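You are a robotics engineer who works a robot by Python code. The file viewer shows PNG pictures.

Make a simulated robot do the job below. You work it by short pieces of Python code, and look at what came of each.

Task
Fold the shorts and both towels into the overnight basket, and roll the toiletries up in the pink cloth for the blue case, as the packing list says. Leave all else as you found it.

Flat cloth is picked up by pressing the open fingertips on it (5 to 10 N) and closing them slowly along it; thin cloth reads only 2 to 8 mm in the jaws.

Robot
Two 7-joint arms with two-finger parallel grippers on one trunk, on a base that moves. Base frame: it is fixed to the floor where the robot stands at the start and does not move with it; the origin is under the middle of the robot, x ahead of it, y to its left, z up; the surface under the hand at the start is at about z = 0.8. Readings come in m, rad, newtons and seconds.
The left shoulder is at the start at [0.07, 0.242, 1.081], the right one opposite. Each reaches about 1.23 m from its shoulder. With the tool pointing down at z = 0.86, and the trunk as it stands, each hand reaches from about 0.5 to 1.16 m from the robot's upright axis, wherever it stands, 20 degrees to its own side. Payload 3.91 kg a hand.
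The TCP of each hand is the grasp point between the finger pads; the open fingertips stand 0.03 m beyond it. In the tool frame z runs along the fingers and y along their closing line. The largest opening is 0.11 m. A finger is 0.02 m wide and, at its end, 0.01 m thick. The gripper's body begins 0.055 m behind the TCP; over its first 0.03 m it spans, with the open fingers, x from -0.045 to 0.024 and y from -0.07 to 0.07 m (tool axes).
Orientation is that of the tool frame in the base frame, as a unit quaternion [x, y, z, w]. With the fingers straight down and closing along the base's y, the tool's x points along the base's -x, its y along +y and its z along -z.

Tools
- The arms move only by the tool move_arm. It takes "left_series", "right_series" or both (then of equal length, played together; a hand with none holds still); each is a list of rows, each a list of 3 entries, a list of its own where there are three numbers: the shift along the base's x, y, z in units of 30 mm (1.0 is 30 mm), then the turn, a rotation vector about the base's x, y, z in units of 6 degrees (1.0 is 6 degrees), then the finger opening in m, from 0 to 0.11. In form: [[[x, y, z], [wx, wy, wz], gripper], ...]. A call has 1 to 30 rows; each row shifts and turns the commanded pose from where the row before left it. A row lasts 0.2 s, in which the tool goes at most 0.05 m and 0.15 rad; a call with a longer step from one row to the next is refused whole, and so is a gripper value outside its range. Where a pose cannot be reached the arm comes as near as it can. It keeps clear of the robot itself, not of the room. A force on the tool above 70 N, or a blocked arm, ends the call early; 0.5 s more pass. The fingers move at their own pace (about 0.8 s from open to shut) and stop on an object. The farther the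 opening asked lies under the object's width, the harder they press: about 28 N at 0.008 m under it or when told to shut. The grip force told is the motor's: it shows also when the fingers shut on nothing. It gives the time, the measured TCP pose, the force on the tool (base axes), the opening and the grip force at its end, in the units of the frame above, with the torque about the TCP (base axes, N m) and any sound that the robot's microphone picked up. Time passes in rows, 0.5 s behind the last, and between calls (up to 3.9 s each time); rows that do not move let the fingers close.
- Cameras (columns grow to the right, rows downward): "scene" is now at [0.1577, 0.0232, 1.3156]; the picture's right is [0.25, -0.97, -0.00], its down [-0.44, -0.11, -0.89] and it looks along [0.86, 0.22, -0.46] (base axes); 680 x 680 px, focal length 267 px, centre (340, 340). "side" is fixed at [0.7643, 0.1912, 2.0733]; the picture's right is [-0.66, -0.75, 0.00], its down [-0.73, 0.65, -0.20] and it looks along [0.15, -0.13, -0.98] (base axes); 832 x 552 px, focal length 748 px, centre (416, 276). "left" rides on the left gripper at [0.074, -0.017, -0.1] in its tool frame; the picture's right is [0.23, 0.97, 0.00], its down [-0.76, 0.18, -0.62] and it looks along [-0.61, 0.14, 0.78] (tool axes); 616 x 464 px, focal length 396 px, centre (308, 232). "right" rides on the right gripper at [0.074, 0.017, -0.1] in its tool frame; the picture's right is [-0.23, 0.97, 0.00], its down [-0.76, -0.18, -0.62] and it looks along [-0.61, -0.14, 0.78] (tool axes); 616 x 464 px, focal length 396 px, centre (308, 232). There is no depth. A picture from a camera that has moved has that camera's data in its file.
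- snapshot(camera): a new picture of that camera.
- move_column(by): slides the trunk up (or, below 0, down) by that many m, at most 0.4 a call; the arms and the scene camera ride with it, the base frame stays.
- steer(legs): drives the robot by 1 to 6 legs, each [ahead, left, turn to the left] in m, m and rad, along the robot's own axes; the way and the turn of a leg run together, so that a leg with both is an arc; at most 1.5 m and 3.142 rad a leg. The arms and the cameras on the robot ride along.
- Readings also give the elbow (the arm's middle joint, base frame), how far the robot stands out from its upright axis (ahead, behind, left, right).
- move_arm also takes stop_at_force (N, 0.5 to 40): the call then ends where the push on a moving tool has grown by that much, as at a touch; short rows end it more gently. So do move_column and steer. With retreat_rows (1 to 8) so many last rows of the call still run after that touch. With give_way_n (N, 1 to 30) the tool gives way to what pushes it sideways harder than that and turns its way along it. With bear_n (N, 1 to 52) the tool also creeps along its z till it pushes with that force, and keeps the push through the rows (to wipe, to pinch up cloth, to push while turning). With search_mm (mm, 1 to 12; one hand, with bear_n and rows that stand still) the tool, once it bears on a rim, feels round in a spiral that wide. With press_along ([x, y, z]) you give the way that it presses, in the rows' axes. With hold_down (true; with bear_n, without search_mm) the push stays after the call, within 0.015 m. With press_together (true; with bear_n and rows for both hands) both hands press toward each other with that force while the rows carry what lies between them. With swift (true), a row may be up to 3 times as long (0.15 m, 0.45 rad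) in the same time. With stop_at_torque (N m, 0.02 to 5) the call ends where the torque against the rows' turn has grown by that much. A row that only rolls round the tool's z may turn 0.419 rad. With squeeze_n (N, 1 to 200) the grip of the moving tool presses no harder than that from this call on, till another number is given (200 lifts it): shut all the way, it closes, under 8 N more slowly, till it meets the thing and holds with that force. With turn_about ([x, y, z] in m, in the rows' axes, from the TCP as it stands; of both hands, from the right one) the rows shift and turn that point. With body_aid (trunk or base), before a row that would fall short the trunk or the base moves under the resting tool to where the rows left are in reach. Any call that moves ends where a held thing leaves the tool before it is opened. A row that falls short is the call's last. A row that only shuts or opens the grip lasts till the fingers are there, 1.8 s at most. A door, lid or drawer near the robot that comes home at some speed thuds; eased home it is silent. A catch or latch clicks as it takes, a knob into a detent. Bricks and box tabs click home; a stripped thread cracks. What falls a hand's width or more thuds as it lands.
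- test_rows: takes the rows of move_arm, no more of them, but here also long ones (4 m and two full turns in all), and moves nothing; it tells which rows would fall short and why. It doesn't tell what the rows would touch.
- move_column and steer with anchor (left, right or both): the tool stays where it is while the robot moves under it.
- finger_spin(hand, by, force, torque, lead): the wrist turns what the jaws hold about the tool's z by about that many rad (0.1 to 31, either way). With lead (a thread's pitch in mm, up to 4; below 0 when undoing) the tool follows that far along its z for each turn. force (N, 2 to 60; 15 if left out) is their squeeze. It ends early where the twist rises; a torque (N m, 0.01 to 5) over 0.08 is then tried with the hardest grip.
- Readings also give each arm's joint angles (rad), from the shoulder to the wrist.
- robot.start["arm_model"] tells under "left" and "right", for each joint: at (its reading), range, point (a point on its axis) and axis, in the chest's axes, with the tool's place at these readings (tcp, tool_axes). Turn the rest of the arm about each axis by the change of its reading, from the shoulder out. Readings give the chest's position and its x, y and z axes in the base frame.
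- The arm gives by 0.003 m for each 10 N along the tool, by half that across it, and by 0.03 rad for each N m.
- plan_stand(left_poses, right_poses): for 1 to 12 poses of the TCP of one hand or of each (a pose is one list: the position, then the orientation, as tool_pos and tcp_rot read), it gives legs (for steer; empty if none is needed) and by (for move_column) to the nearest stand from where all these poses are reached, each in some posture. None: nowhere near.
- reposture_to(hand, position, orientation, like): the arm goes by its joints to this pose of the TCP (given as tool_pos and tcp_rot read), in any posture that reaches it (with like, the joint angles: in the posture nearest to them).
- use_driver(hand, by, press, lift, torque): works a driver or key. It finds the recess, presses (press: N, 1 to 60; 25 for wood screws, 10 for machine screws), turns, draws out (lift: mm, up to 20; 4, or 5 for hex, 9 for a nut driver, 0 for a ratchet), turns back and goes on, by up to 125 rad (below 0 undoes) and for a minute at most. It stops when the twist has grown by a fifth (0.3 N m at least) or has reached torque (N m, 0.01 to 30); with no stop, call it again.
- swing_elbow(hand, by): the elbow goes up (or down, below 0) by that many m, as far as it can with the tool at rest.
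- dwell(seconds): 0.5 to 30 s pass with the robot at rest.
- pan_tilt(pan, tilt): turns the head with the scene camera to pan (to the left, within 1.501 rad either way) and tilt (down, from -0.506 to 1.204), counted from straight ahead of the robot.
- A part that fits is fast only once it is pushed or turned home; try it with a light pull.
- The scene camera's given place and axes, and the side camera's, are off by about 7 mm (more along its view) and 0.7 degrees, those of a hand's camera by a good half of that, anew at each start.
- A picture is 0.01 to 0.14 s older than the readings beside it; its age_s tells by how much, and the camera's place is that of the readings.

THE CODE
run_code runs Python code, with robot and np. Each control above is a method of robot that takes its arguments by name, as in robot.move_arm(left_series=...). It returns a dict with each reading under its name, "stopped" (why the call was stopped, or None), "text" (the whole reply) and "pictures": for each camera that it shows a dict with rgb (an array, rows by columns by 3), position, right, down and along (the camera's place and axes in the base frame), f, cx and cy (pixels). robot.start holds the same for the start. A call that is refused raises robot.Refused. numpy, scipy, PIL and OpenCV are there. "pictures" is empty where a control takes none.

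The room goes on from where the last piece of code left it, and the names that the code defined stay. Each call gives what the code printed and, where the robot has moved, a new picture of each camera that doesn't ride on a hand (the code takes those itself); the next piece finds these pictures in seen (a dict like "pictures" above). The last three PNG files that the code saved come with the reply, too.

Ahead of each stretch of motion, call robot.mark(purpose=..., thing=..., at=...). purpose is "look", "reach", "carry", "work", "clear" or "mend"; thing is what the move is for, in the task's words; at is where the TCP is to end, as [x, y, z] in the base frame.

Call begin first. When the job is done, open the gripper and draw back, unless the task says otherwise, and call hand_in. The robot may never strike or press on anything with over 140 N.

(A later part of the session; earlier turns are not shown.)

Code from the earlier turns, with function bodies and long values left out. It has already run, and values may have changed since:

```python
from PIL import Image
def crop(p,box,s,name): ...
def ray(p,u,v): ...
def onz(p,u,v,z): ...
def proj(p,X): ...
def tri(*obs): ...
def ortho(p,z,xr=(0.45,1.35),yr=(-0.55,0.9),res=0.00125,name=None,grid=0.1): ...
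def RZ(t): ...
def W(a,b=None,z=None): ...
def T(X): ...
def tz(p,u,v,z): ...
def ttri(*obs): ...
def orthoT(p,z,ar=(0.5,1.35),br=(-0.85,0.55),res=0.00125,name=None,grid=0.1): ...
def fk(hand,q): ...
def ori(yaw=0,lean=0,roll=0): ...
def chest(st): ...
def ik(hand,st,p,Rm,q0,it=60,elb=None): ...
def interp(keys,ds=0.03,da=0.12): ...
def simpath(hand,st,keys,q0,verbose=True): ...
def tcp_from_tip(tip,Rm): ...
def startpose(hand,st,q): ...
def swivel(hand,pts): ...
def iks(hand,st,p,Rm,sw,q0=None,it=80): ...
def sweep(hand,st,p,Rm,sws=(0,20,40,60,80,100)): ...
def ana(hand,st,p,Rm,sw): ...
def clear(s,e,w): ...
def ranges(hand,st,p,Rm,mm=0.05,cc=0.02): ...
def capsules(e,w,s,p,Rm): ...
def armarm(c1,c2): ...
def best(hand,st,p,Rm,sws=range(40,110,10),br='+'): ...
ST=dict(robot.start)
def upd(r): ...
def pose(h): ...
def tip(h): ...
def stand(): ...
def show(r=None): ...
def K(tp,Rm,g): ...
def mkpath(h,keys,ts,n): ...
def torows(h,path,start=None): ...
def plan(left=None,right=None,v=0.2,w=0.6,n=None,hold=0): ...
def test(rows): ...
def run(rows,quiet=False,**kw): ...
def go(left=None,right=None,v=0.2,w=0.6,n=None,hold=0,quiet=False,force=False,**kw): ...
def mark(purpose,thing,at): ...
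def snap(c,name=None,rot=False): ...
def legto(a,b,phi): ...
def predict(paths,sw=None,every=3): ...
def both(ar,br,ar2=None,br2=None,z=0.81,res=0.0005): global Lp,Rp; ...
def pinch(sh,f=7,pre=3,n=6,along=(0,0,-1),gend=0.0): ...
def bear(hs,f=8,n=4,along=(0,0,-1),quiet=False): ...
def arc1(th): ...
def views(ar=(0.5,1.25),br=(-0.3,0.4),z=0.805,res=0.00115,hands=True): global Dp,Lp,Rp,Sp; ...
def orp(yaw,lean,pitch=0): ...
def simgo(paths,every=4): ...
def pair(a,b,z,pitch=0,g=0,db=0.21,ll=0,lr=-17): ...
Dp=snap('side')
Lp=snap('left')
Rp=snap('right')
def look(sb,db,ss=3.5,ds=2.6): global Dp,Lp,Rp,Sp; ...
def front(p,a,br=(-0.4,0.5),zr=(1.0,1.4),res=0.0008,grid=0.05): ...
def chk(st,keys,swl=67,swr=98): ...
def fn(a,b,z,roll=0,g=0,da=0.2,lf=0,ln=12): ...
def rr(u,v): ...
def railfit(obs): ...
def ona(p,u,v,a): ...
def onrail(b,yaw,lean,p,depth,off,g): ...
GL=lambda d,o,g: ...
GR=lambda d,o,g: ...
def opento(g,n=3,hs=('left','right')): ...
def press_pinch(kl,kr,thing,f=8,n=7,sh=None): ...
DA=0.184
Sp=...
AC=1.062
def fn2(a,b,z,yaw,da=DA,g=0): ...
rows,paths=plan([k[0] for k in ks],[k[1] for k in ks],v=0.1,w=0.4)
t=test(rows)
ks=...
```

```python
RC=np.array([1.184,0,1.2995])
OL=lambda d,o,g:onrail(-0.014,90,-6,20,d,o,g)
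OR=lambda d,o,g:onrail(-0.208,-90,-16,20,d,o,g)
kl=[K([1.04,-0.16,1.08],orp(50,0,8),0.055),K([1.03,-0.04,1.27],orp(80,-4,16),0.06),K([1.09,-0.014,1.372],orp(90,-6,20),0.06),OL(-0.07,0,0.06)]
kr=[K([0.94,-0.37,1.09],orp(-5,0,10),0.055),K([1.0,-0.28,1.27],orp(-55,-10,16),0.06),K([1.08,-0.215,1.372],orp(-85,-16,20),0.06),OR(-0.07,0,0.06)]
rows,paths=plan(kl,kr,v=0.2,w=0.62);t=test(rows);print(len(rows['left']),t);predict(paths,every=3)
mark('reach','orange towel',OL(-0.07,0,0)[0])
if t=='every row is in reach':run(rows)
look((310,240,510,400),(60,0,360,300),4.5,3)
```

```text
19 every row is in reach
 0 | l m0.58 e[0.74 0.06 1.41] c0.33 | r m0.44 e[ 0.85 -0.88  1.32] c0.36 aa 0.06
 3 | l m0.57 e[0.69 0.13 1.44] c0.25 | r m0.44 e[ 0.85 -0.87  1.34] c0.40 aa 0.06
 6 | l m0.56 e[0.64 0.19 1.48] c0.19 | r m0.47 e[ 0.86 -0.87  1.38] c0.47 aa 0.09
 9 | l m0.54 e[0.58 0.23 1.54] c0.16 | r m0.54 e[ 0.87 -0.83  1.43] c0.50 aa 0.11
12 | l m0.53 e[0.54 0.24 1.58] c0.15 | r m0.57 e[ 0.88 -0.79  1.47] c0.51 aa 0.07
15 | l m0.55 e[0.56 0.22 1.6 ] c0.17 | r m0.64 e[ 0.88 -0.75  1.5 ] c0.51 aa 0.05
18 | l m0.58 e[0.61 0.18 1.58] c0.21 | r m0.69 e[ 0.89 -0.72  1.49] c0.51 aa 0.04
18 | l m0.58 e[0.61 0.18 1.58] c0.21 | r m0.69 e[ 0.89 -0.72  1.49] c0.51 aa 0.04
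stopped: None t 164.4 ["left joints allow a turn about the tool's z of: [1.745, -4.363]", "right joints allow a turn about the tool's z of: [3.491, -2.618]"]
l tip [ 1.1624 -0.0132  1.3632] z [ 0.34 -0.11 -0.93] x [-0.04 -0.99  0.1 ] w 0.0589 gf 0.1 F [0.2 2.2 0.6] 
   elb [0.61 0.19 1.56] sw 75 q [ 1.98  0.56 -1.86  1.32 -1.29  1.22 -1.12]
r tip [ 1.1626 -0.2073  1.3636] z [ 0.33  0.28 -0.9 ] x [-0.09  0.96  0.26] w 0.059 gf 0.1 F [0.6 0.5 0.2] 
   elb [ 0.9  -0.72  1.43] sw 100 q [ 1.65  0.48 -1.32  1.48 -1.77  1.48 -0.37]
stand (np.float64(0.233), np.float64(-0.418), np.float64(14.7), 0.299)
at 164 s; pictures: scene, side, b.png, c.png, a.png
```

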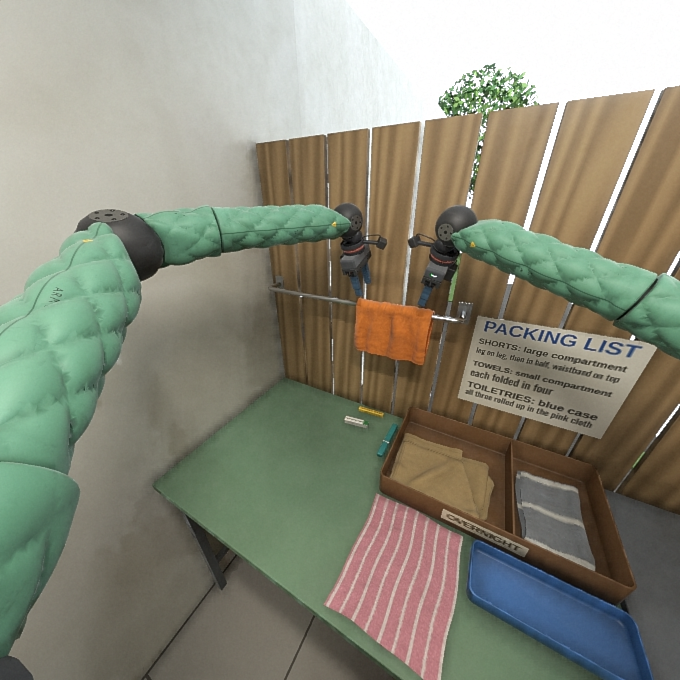

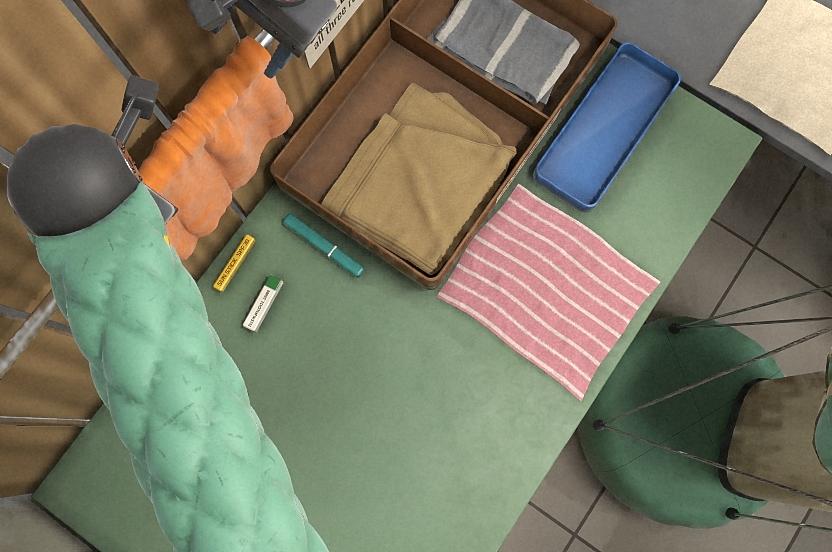

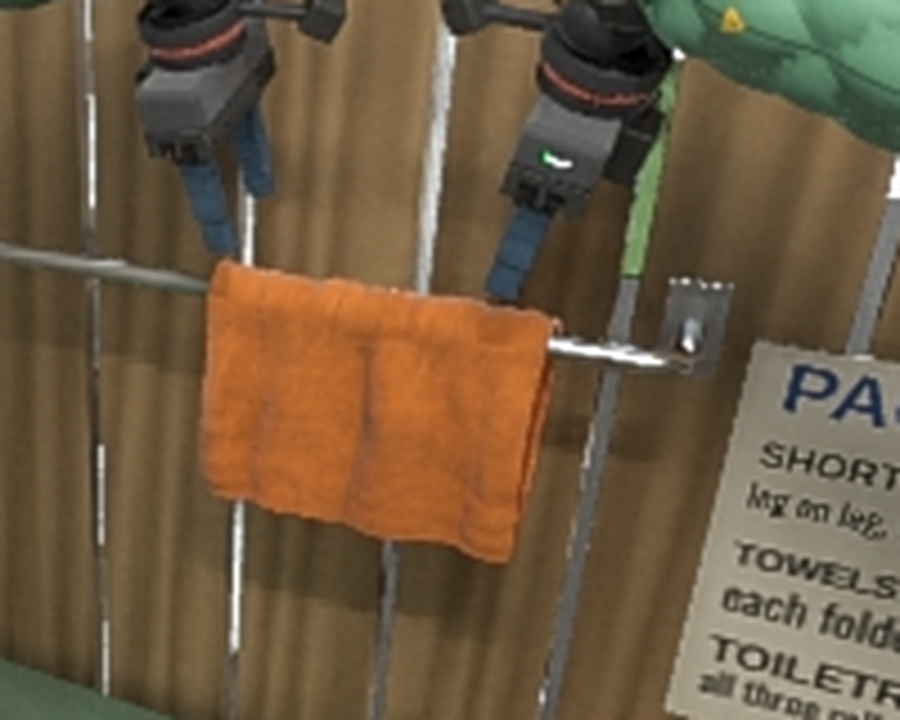

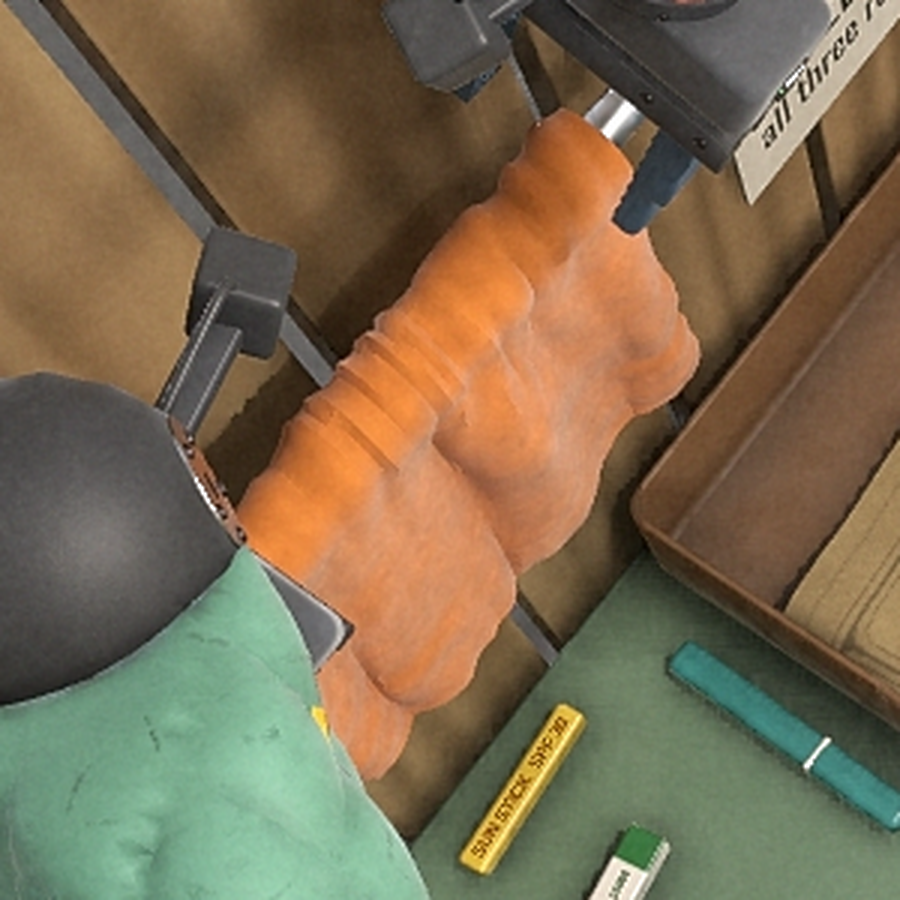

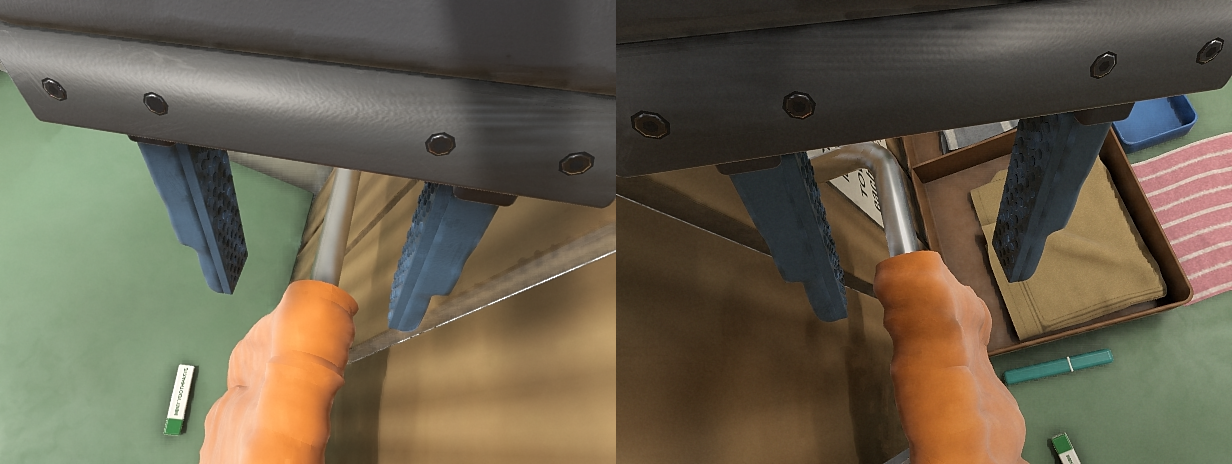

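```python
print(ona(Lp,*rr(326,275),1.184),tz(Lp,*rr(326,275),1.2995),tz(Rp,*rr(287,245),1.2995),'ends',tz(Lp,*rr(322,283),1.318),tz(Rp,*rr(293,254),1.318))
bl=tz(Lp,*rr(322,283),1.318)[1]-0.024;br_=tz(Rp,*rr(293,254),1.318)[1]+0.024;print(bl,br_)
RC=np.array([1.1845,0,1.2995])
OL=lambda d,o,g:onrail(bl,90,-6,20,d,o,g)
OR=lambda d,o,g:onrail(br_,-90,-16,20,d,o,g)
mark('reach','orange towel',OL(0.018,0,0)[0])
go([OL(-0.02,0,0.06),OL(0.018,-0.002,0.06)],[OR(-0.02,0,0.06),OR(0.018,-0.002,0.06)],v=0.08,quiet=True)
def rel(d,g,n,hold=0,**kw):
    """d: hand -> shift in table frame, from the commanded pose"""
    return run({h:[[(W(np.array(x,float))/0.03/n).round(4).tolist(),[0,0,0],g]]*n+[[[0,0,0],[0,0,0],g]]*hold for h,x in d.items()},**kw)
pr=np.radians(20);U=np.array([np.sin(pr),0,-np.cos(pr)]);Nn=np.array([np.cos(pr),0,np.sin(pr)])
mark('work','orange towel',OL(0.011,0,0)[0])
rel({h:-0.004*Nn for h in('left','right')},0.0,2,6,squeeze_n=4)
rel({h:-0.007*U for h in('left','right')},0.0,2,quiet=True,squeeze_n=4)
rel({h:0.006*Nn for h in('left','right')},0.0,2,3,squeeze_n=9)
look((310,240,510,400),(60,0,360,300),4.5,3)
```

```text
[1.184  0.0229 1.3091] [1.1866 0.0277 1.2995] [ 1.1835 -0.2509  1.2995] ends [1.1804 0.0133 1.318 ] [ 1.1766 -0.2381  1.318 ]
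-0.010700000000000001 -0.2141
stopped: None t 168.9 ["left joints allow a turn about the tool's z of: [1.745, -4.363]", "right joints allow a turn about the tool's z of: [3.491, -2.618]"]
l tip [ 1.1852 -0.0111  1.2821] z [ 0.34 -0.1  -0.93] x [-0.03 -0.99  0.1 ] w 0.0338 gf 2.7 F [5.6 2.9 3.2] 
   elb [0.63 0.19 1.52] sw 74 q [ 1.89  0.54 -1.89  1.3  -1.34  1.14 -1.12]
r tip [ 1.1857 -0.2142  1.2825] z [ 0.33  0.28 -0.9 ] x [-0.09  0.96  0.26] w 0.0341 gf 3.2 F [6.5 1.7 3.5] 
   elb [ 0.9  -0.73  1.39] sw 99 q [ 1.57  0.49 -1.35  1.48 -1.83  1.4  -0.38]
stand (np.float64(0.233), np.float64(-0.418), np.float64(14.7), 0.3)
stopped: None t 171.7 ["left joints allow a turn about the tool's z of: [1.745, -4.363]", "right joints allow a turn about the tool's z of: [3.491, -2.618]"]
l tip [ 1.1869 -0.0107  1.2904] z [ 0.34 -0.1  -0.93] x [-0.03 -0.99  0.1 ] w 0.0238 gf 8.3 F [7.3 0.8 0.3] 
   elb [0.63 0.19 1.53] sw 73 q [ 1.91  0.54 -1.9   1.29 -1.32  1.14 -1.13]
r tip [ 1.1877 -0.214   1.2911] z [ 0.33  0.27 -0.9 ] x [-0.09  0.96  0.26] w 0.0237 gf 7.9 F [4.1 1.7 3.5] 
   elb [ 0.9  -0.73  1.39] sw 99 q [ 1.58  0.49 -1.35  1.47 -1.83  1.4  -0.39]
stand (np.float64(0.233), np.float64(-0.418), np.float64(14.7), 0.3)
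at 172 s; pictures: scene, side, b.png, c.png, a.png
```

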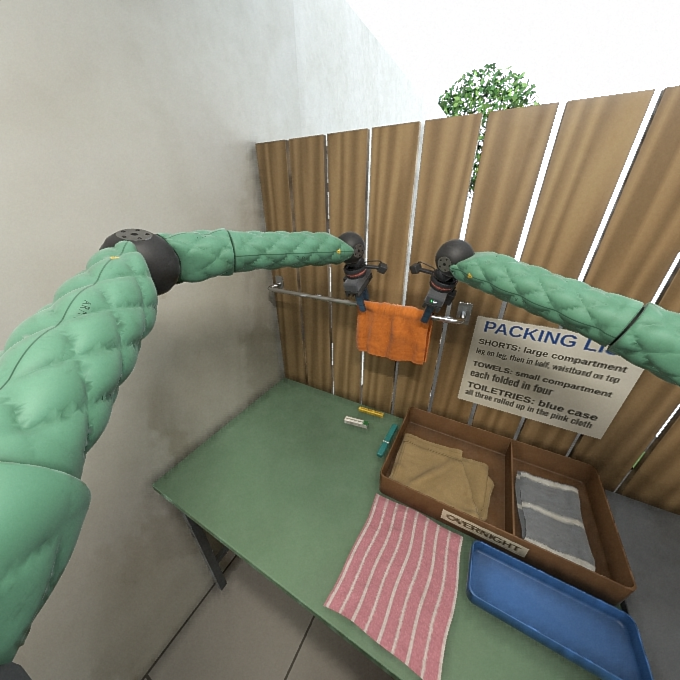

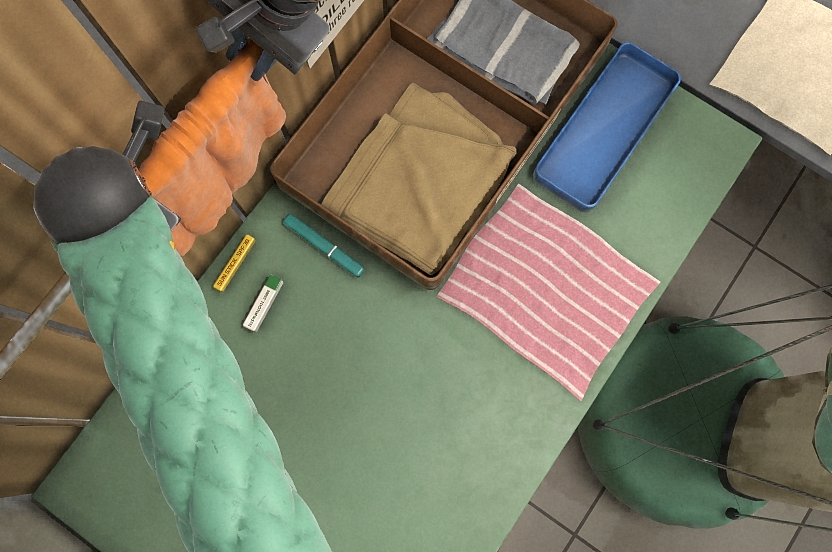

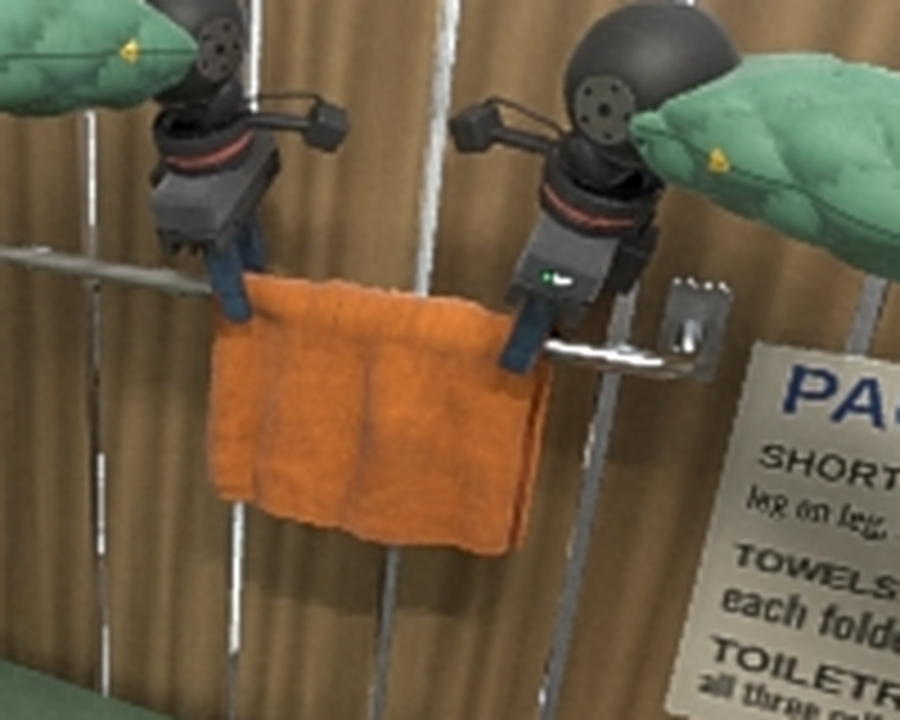

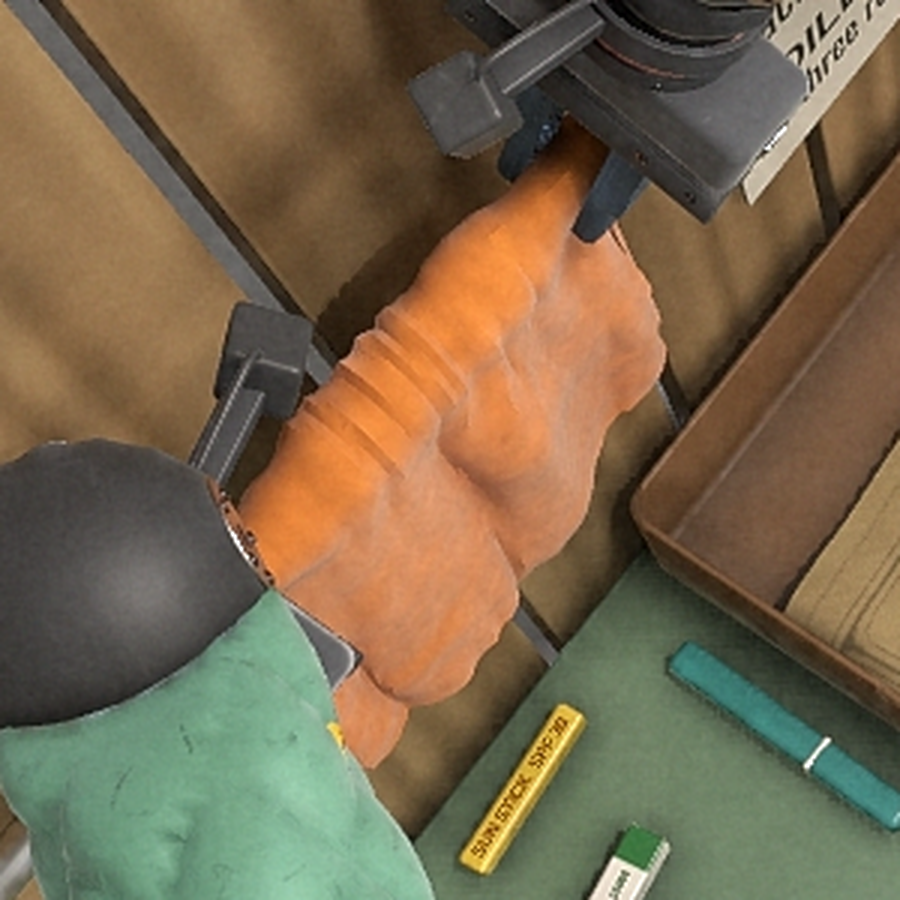

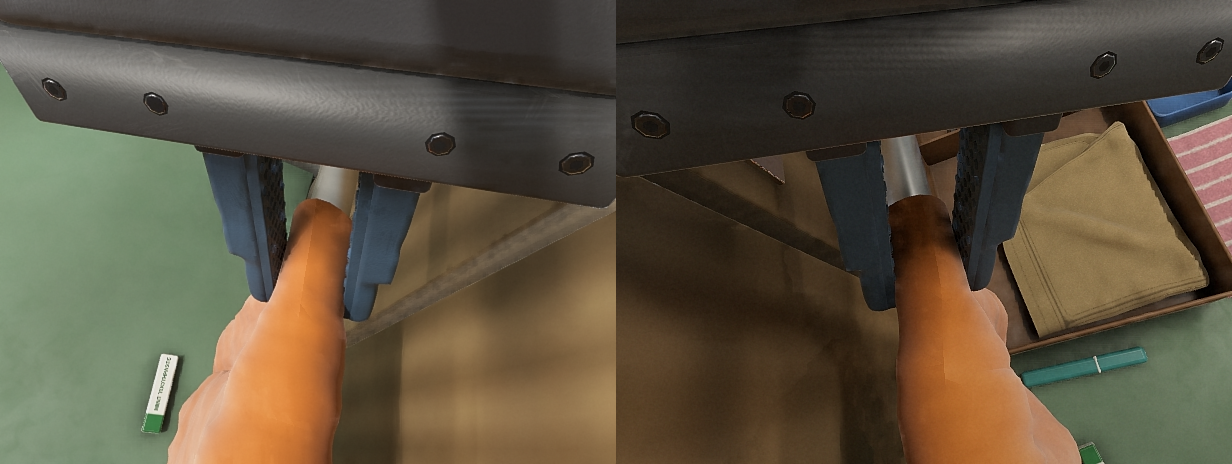

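```python
mark('work','orange towel',OL(-0.024,0,0)[0])
rel({h:-0.034*U+0.0015*Nn for h in('left','right')},0.0,10,1,quiet=True)
run({h:[[[0,0,0],[0,0,0],0.0]]*3 for h in('left','right')},squeeze_n=200)
Lp=snap('left');Rp=snap('right');Image.fromarray(np.hstack([Lp['rgb'][::-1,::-1],Rp['rgb'][::-1,::-1]])).save('a.png')
def pr2(a,b,z,p,db,g=0): return pair(a,b,z,p,g,db,-6,-16)
if min(ST['left_gripper_width'],ST['right_gripper_width'])>0.003:
    ks=[pr2(1.16,-0.112,1.39,22,0.208),pr2(1.11,-0.105,1.47,24,0.213),pr2(1.03,-0.07,1.42,22,0.213),pr2(1.0,-0.03,1.22,20,0.213),pr2(1.0,-0.022,1.06,18,0.213)]
    mark('carry','orange towel',[0.99,0.085,1.09])
    go([k[0] for k in ks],[k[1] for k in ks],v=0.17)
    Sp=snap('scene');Dp=snap('side');crop(Sp,(270,320,450,520),4.5,'b.png');crop(Dp,(150,200,520,552),2.6,'c.png')
```

```text
stopped: None t 175.6 ["left joints allow a turn about the tool's z of: [1.745, -4.363]", "right joints allow a turn about the tool's z of: [3.491, -2.618]"]
l tip [ 1.1752 -0.0097  1.323 ] z [ 0.34 -0.11 -0.93] x [-0.03 -0.99  0.1 ] w 0.0053 gf 27.6 F [0.2 1.9 0.1] 
   elb [0.62 0.19 1.54] sw 74 q [ 1.93  0.55 -1.88  1.3  -1.31  1.18 -1.13]
r tip [ 1.1757 -0.2134  1.3229] z [ 0.33  0.27 -0.9 ] x [-0.09  0.96  0.26] w 0.0056 gf 21.0 F [0.6 0.8 0.1] 
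   elb [ 0.9  -0.73  1.41] sw 100 q [ 1.61  0.49 -1.34  1.48 -1.8   1.44 -0.38]
stand (np.float64(0.233), np.float64(-0.418), np.float64(14.7), 0.3)
stopped: None t 181.3 ["left joints allow a turn about the tool's z of: [1.92, -4.014]", "right joints allow a turn about the tool's z of: [3.665, -3.142]"]
l tip [1.0014 0.0835 1.0593] z [ 0.31 -0.1  -0.95] x [-0.03 -1.    0.09] w 0.0053 gf 28.2 F [0.4 1.7 0.2] 
   elb [0.5  0.31 1.44] sw 72 q [ 1.78  0.88 -2.06  1.72 -1.58  0.9  -1.  ]
r tip [ 1.0006 -0.1291  1.0599] z [ 0.3   0.27 -0.91] x [-0.08  0.96  0.26] w 0.0056 gf 21.0 F [ 0.4  1.3 -0.4] 
   elb [ 0.89 -0.7   1.28] sw 96 q [ 1.36  0.43 -1.53  1.76 -2.1   1.29  0.02]
stand (np.float64(0.233), np.float64(-0.418), np.float64(14.7), 0.3)
at 182 s; pictures: scene, side, a.png, b.png, c.png
```

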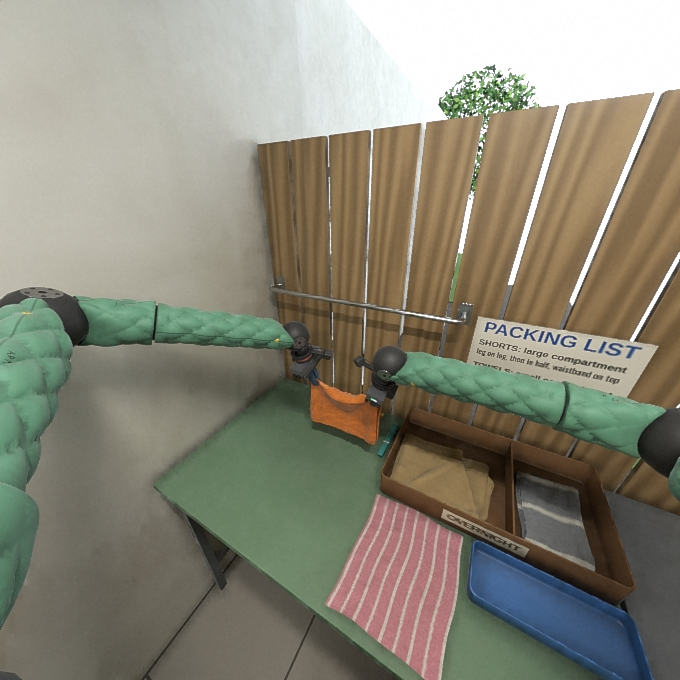

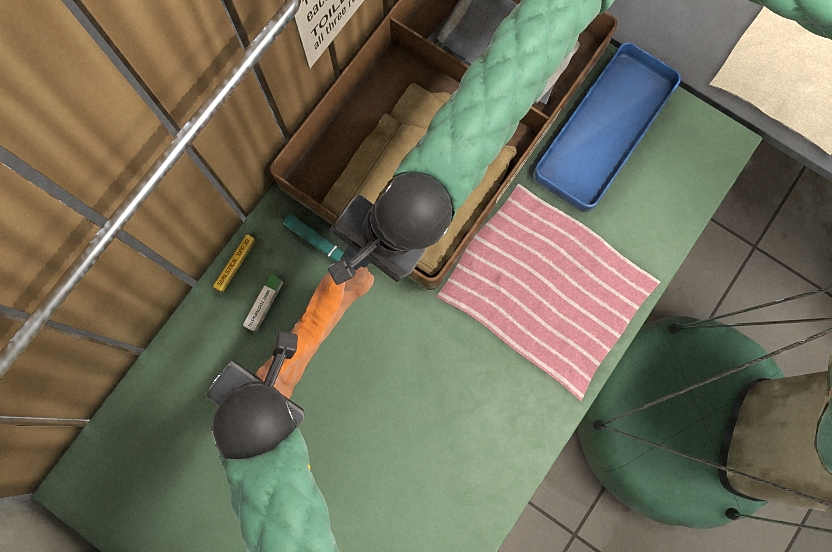

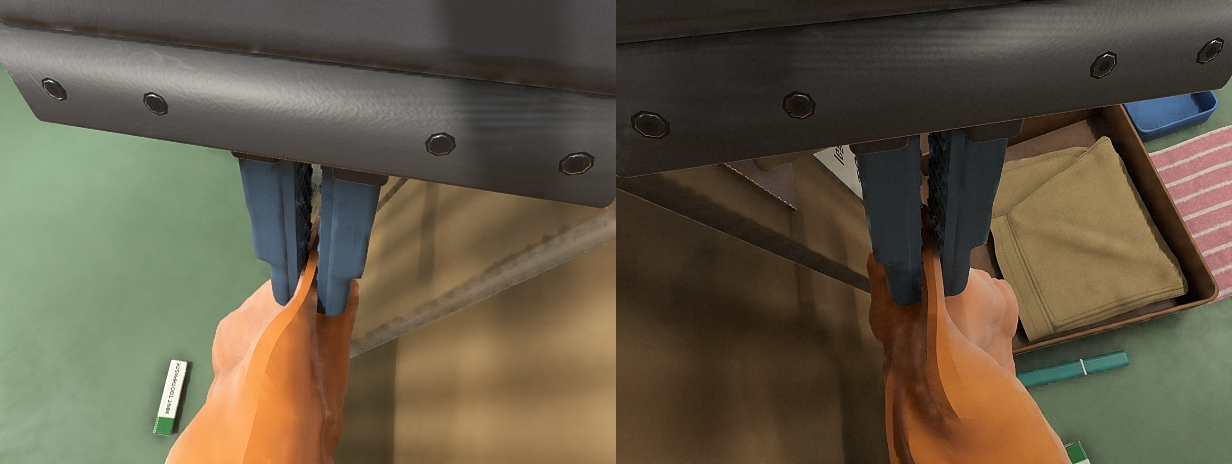

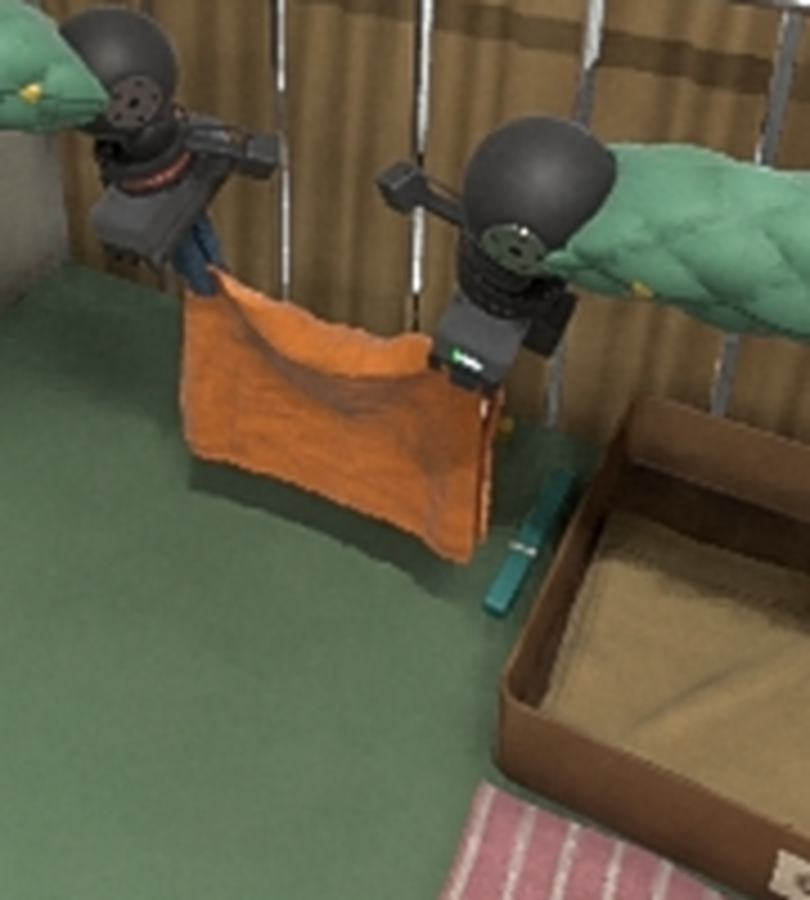

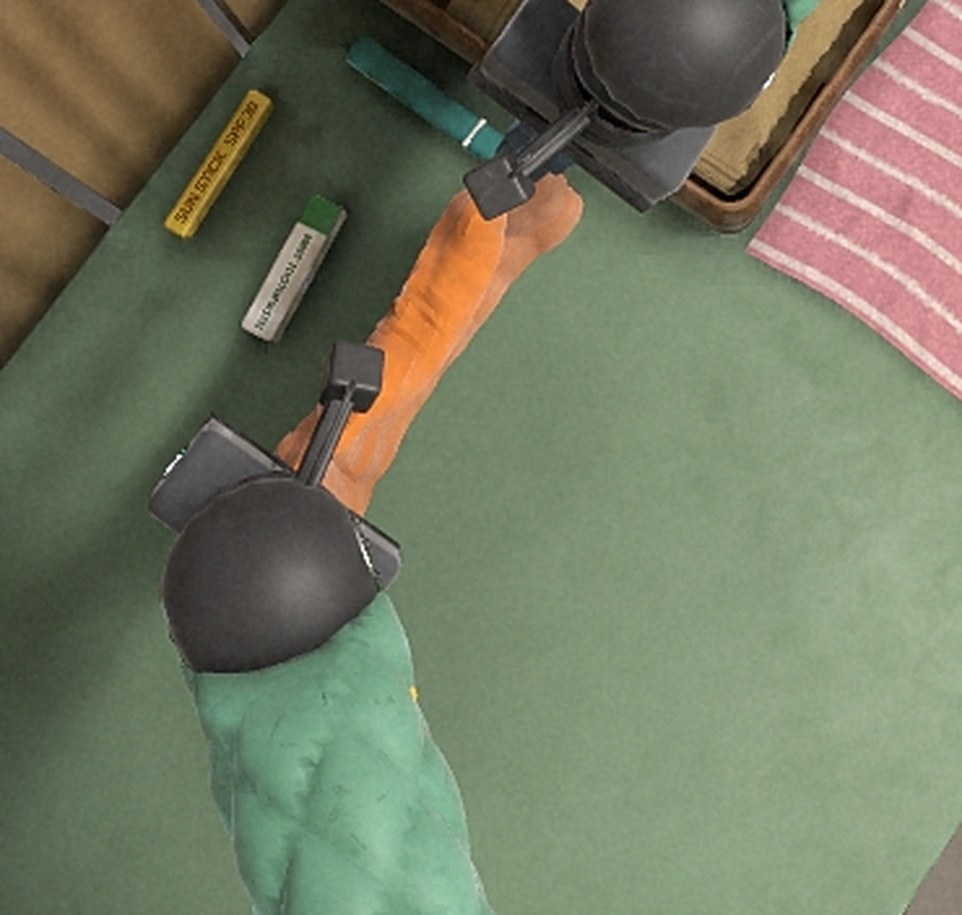

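```python
D_=0.225
ks=[pair(1.0,-0.028,1.0,18,db=D_,lr=-15,ll=-2),pair(0.965,-0.032,0.965,18,db=D_,lr=-15),pair(0.885,-0.036,0.892,20,db=D_,lr=-15),pair(0.795,-0.04,0.822,22,db=D_,lr=-15)]
rows,paths=plan([k[0] for k in ks],[k[1] for k in ks],v=0.11);t=test(rows);print(len(rows['left']),t);predict(paths,every=5)
mark('work','orange towel',[0.785,0.073,0.85])
if t=='every row is in reach':
    run(rows)
    mark('clear','orange towel',[0.78,0.06,0.91])
    opento(0.03,2)
    ks=[pair(0.768,-0.04,0.820,18,0.035,db=D_,lr=-15),pair(0.762,-0.042,0.84,14,0.04,db=D_,lr=-15),pair(0.78,-0.052,0.885,8,0.045,db=D_+0.01,lr=-15)]
    go([k[0] for k in ks],[k[1] for k in ks],v=0.08)
views(ar=(0.65,1.1),br=(-0.25,0.2),res=0.00075)
```

```text
16 every row is in reach
 0 | l m0.52 e[0.51 0.31 1.43] c0.08 | r m0.74 e[ 0.89 -0.69  1.27] c0.37 aa 0.06
 5 | l m0.52 e[0.5  0.31 1.38] c0.07 | r m0.65 e[ 0.88 -0.7   1.22] c0.29 aa 0.05
10 | l m0.52 e[0.44 0.34 1.33] c0.05 | r m0.42 e[ 0.87 -0.69  1.18] c0.20 aa 0.05
15 | l m0.50 e[0.39 0.35 1.29] c0.04 | r m0.27 e[ 0.85 -0.67  1.15] c0.14 aa 0.05
15 | l m0.50 e[0.39 0.35 1.29] c0.04 | r m0.27 e[ 0.85 -0.67  1.15] c0.14 aa 0.05
stopped: None t 185.4 ["left joints allow a turn about the tool's z of: [2.793, -3.84]", "right joints allow a turn about the tool's z of: [3.142, -4.189]"]
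l tip [0.7939 0.0725 0.8218] z [ 0.37 -0.   -0.93] x [-0. -1.  0.] w 0.0053 gf 28.0 F [1.  1.8 0. ] 
   elb [0.41 0.35 1.32] sw 67 q [ 1.44  1.06 -2.15  2.   -2.4   0.77 -0.46]
r tip [ 0.7948 -0.1532  0.8214] z [ 0.36  0.26 -0.9 ] x [-0.1   0.97  0.24] w 0.0056 gf 20.8 F [0.6 1.2 0.5] 
   elb [ 0.84 -0.69  1.12] sw 100 q [ 1.06  0.39 -1.76  1.94 -2.63  1.3   0.38]
stand (np.float64(0.233), np.float64(-0.418), np.float64(14.7), 0.3)
stopped: None t 188.5 ["left joints allow a turn about the tool's z of: [2.269, -3.84]", "right joints allow a turn about the tool's z of: [3.491, -4.014]"]
l tip [0.7796 0.0652 0.8855] z [ 0.14 -0.01 -0.99] x [ 0.   -1.    0.01] w 0.0443 gf 0.0 F [0.3 0.9 0.4] 
   elb [0.42 0.35 1.36] sw 70 q [ 1.58  1.05 -2.15  2.04 -1.97  0.96 -0.7 ]
r tip [ 0.7803 -0.1695  0.8855] z [ 0.14  0.26 -0.96] x [-0.04  0.97  0.26] w 0.0456 gf 0.0 F [0.2 0.5 0.2] 
   elb [ 0.85 -0.72  1.15] sw 101 q [ 1.11  0.45 -1.65  2.02 -2.29  1.29  0.3 ]
stand (np.float64(0.233), np.float64(-0.418), np.float64(14.7), 0.299)
at 189 s; pictures: scene, side, b.png, a.png
```

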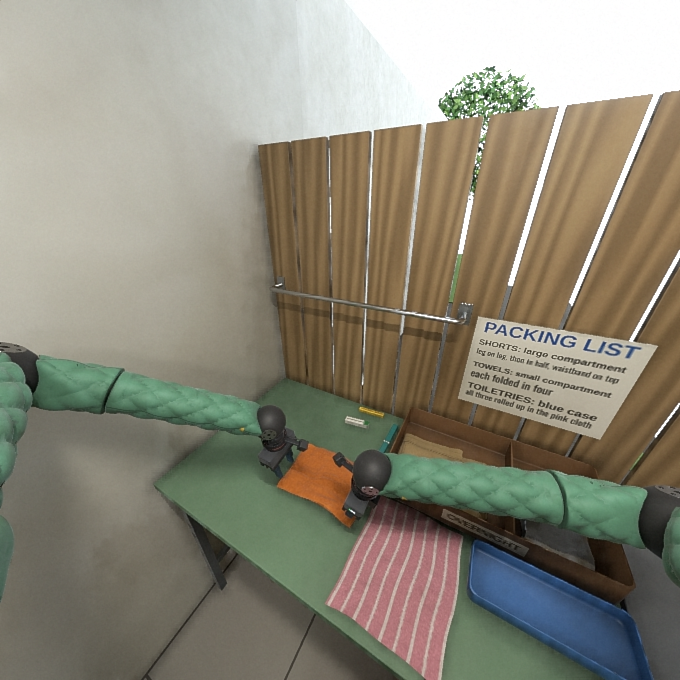

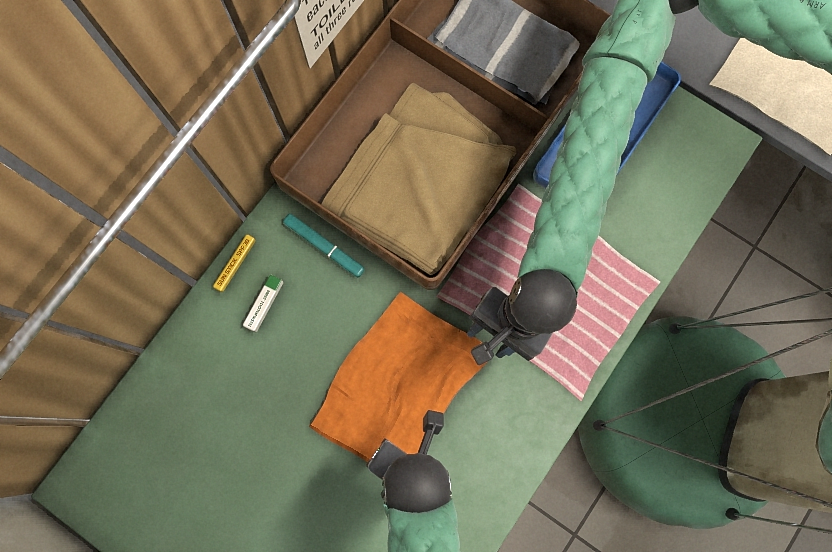

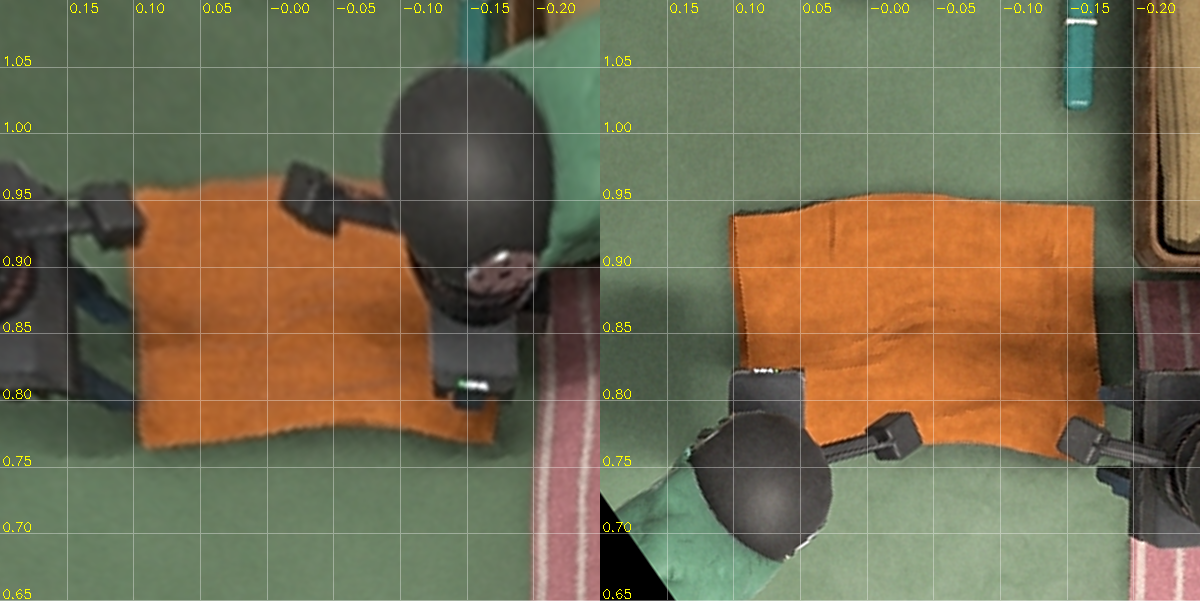

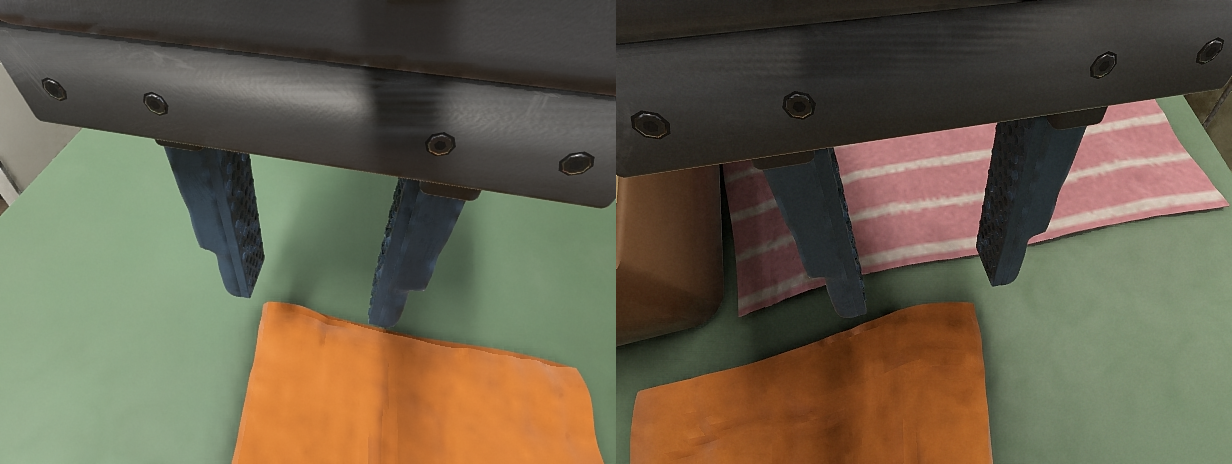

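```python
DA=0.143
def fo(a,b,z,roll=0,g=0,da=None): return fn(a,b,z,roll,g,da or DA,-8,18)
f=fo(0.8655,-0.034,0.835,0,0.06)
kl=[K([0.885,0.035,0.895],ori(50,-4),0.055),f[0]]
kr=[K([0.765,-0.125,0.89],ori(-50,4),0.055),f[1]]
rows,paths=plan(kl,kr,v=0.15,w=0.62);t=test(rows);print(len(rows['left']),t);predict(paths,every=2)
mark('reach','orange towel',[0.94,-0.034,0.865])
if t=='every row is in reach':run(rows)
both((0.85,1.03),(-0.18,0.11),(0.7,0.88),(-0.18,0.11),z=0.807)
```

```text
15 every row is in reach
 0 | l m0.43 e[0.43 0.34 1.36] c0.04 | r m0.53 e[ 0.85 -0.7   1.15] c0.22 aa 0.06
 2 | l m0.45 e[0.46 0.33 1.36] c0.05 | r m0.57 e[ 0.86 -0.68  1.16] c0.23 aa 0.05
 4 | l m0.48 e[0.5  0.31 1.36] c0.07 | r m0.56 e[ 0.86 -0.64  1.16] c0.23 aa 0.06
 6 | l m0.50 e[0.53 0.29 1.36] c0.09 | r m0.46 e[ 0.86 -0.6   1.17] c0.23 aa 0.04
 8 | l m0.51 e[0.56 0.27 1.35] c0.11 | r m0.44 e[ 0.86 -0.57  1.16] c0.23 aa 0.04
10 | l m0.52 e[0.59 0.25 1.34] c0.13 | r m0.44 e[ 0.85 -0.54  1.16] c0.21 aa 0.04
12 | l m0.52 e[0.61 0.23 1.32] c0.15 | r m0.47 e[ 0.84 -0.53  1.15] c0.19 aa 0.04
14 | l m0.52 e[0.62 0.22 1.31] c0.17 | r m0.48 e[ 0.84 -0.51  1.14] c0.17 aa 0.04
14 | l m0.52 e[0.62 0.22 1.31] c0.17 | r m0.48 e[ 0.84 -0.51  1.14] c0.17 aa 0.04
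stopped: None t 192.0 ["left joints allow a turn about the tool's z of: [0.524, -5.585]", "right joints allow a turn about the tool's z of: [4.712, -2.094]"]
l tip [ 0.937  -0.0334  0.8342] z [-0.14 -0.01 -0.99] x [-0.99 -0.    0.14] w 0.0582 gf 0.1 F [-0.2 -0.8  0.4] 
   elb [0.62 0.22 1.33] sw 67 q [ 1.5   0.6  -2.1   1.56 -1.53  1.1  -2.44]
r tip [ 0.7945 -0.034   0.834 ] z [ 0.3  -0.   -0.95] x [-0.95 -0.   -0.3 ] w 0.0606 gf 0.0 F [0.2 0.8 0.3] 
   elb [ 0.87 -0.47  1.25] sw 81 q [ 1.36  0.   -1.99  1.63 -2.13  1.32 -1.07]
stand (np.float64(0.233), np.float64(-0.418), np.float64(14.7), 0.299)
at 192 s; pictures: scene, side, a.png, b.png
```

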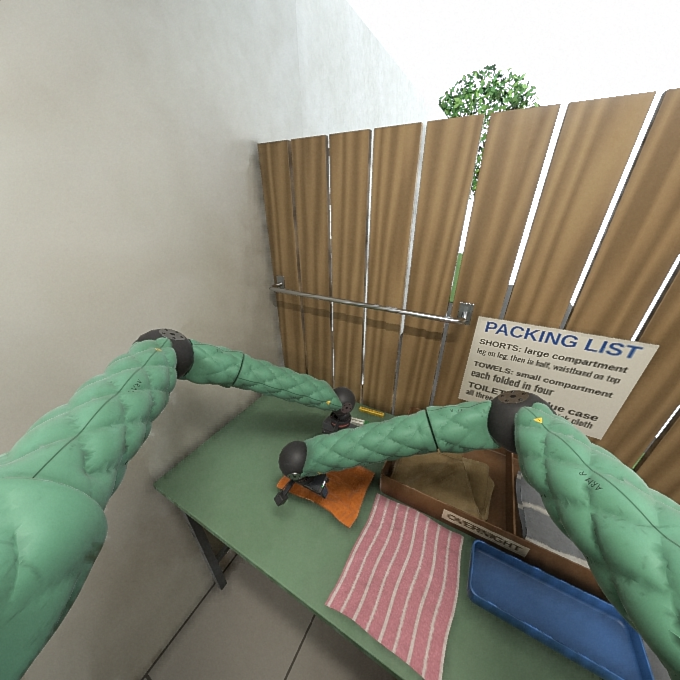

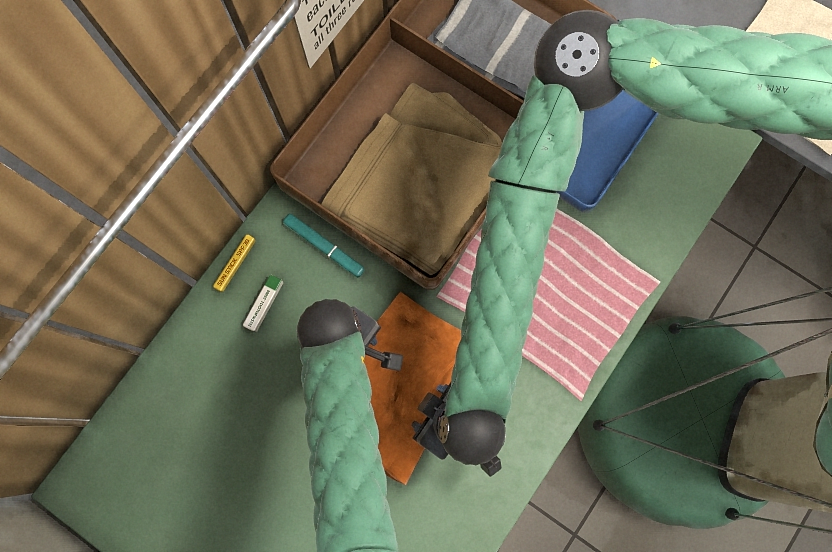

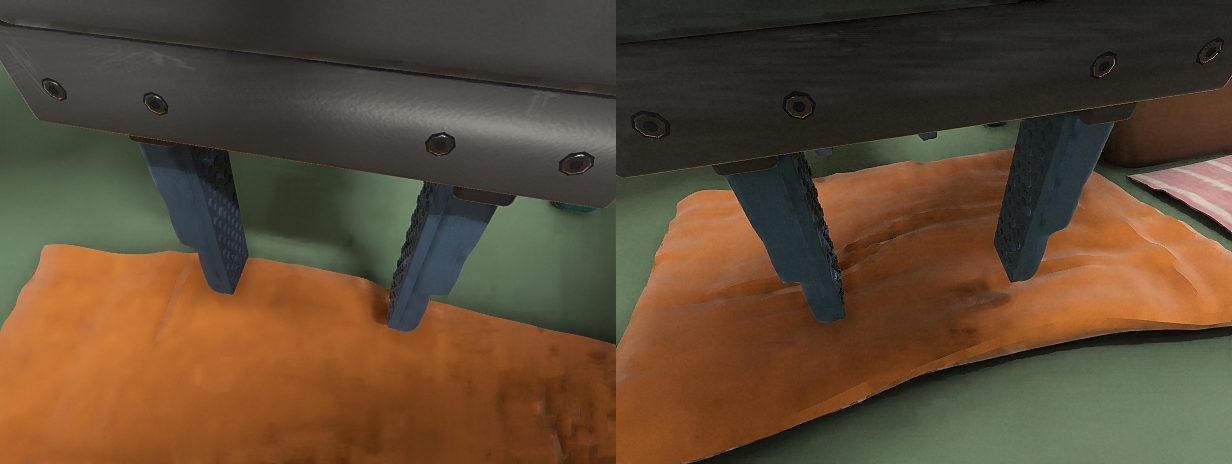

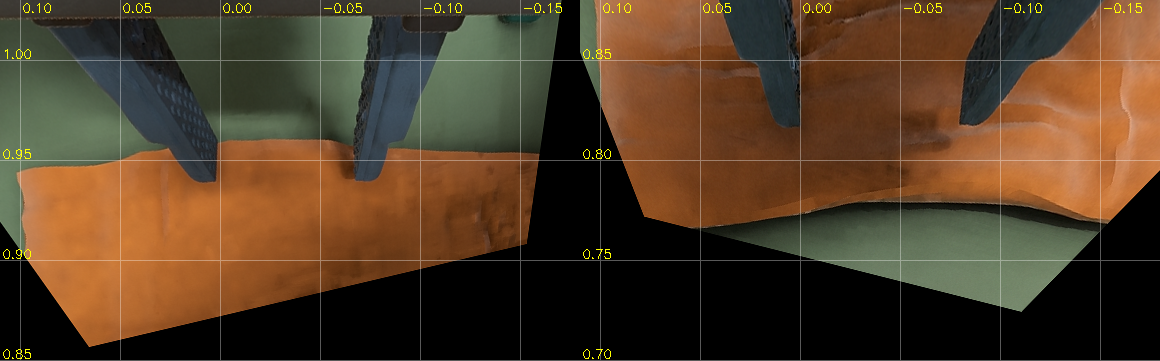

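```python
DA=0.139
f=fo(0.8665,-0.035,0.806,0,0.06)
press_pinch([f[0]],[f[1]],'orange towel')
DA=0.143
if min(ST['left_gripper_width'],ST['right_gripper_width'])>0.007:
    ks=[fo(0.867,-0.035,0.9),fo(0.875,-0.05,0.985),fo(0.9,-0.13,1.045)]
    mark('carry','orange towel',[0.975,-0.13,1.075])
    go([k[0] for k in ks],[k[1] for k in ks],v=0.14)
    if min(ST['left_gripper_width'],ST['right_gripper_width'])>0.005:
        mark('carry','orange towel',[1.03,-0.5,1.075])
        show(robot.steer(legs=[legto(0.245,-0.42,-12)]))
look((280,330,480,520),(380,0,640,200),4.5,4)
```

```text
bearing [('left', array([ 0.9366, -0.0357,  0.8061]), array([-1.1, -0.9,  6.9])), ('right', array([ 0.7962, -0.0351,  0.8086]), array([0.6, 0.4, 7.9]))]
stopped: None t 198.2 ["left joints allow a turn about the tool's z of: [0.524, -5.585]", "right joints allow a turn about the tool's z of: [4.712, -2.094]"]
l tip [ 0.9367 -0.0366  0.807 ] z [-0.14  0.   -0.99] x [-0.99  0.    0.14] w 0.0074 gf 23.1 F [ 0.5 -1.7  8.3] 
   elb [0.63 0.21 1.31] sw 67 q [ 1.47  0.58 -2.1   1.52 -1.55  1.09 -2.46]
r tip [ 0.7968 -0.0349  0.8085] z [ 0.31  0.   -0.95] x [-0.95 -0.   -0.31] w 0.0083 gf 26.3 F [2.5 2.5 7.3] 
   elb [ 0.86 -0.47  1.24] sw 81 q [ 1.33 -0.   -2.01  1.6  -2.16  1.29 -1.07]
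stand (np.float64(0.233), np.float64(-0.418), np.float64(14.7), 0.299)
stopped: None t 200.9 ["left joints allow a turn about the tool's z of: [0.524, -5.585]", "right joints allow a turn about the tool's z of: [4.538, -1.92]"]
l tip [ 0.9705 -0.1291  1.0424] z [-0.14  0.   -0.99] x [-0.99 -0.    0.14] w 0.0072 gf 22.1 F [-2.7 -0.9 -0.1] 
   elb [0.65 0.19 1.44] sw 71 q [ 1.71  0.53 -1.98  1.67 -1.38  1.32 -2.33]
r tip [ 0.8289 -0.1307  1.0425] z [ 0.31 -0.   -0.95] x [-0.95 -0.   -0.31] w 0.0083 gf 26.3 F [ 3.2  0.2 -0.1] 
   elb [ 0.9  -0.59  1.39] sw 79 q [ 1.6   0.24 -1.84  1.96 -1.95  1.45 -1.11]
stand (np.float64(0.233), np.float64(-0.418), np.float64(14.7), 0.301)
stopped: None t 202.9 []
l tip [ 1.0358 -0.4826  1.0422] z [-0.13  0.06 -0.99] x [-0.89  0.43  0.14] w 0.007 gf 21.6 F [-2.   0.4  0.5] 
   elb [ 0.89 -0.06  1.44] sw 71 q [ 1.71  0.53 -1.98  1.66 -1.38  1.32 -2.33]
r tip [ 0.9076 -0.4213  1.0424] z [ 0.28 -0.14 -0.95] x [-0.86  0.42 -0.31] w 0.0078 gf 25.1 F [ 3.3 -0.1  0. ] 
   elb [ 0.77 -0.87  1.39] sw 79 q [ 1.6   0.24 -1.84  1.96 -1.95  1.45 -1.11]
stand (np.float64(0.248), np.float64(-0.422), np.float64(-11.7), 0.301)
at 204 s; pictures: scene, side, b.png, c.png, a.png
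```

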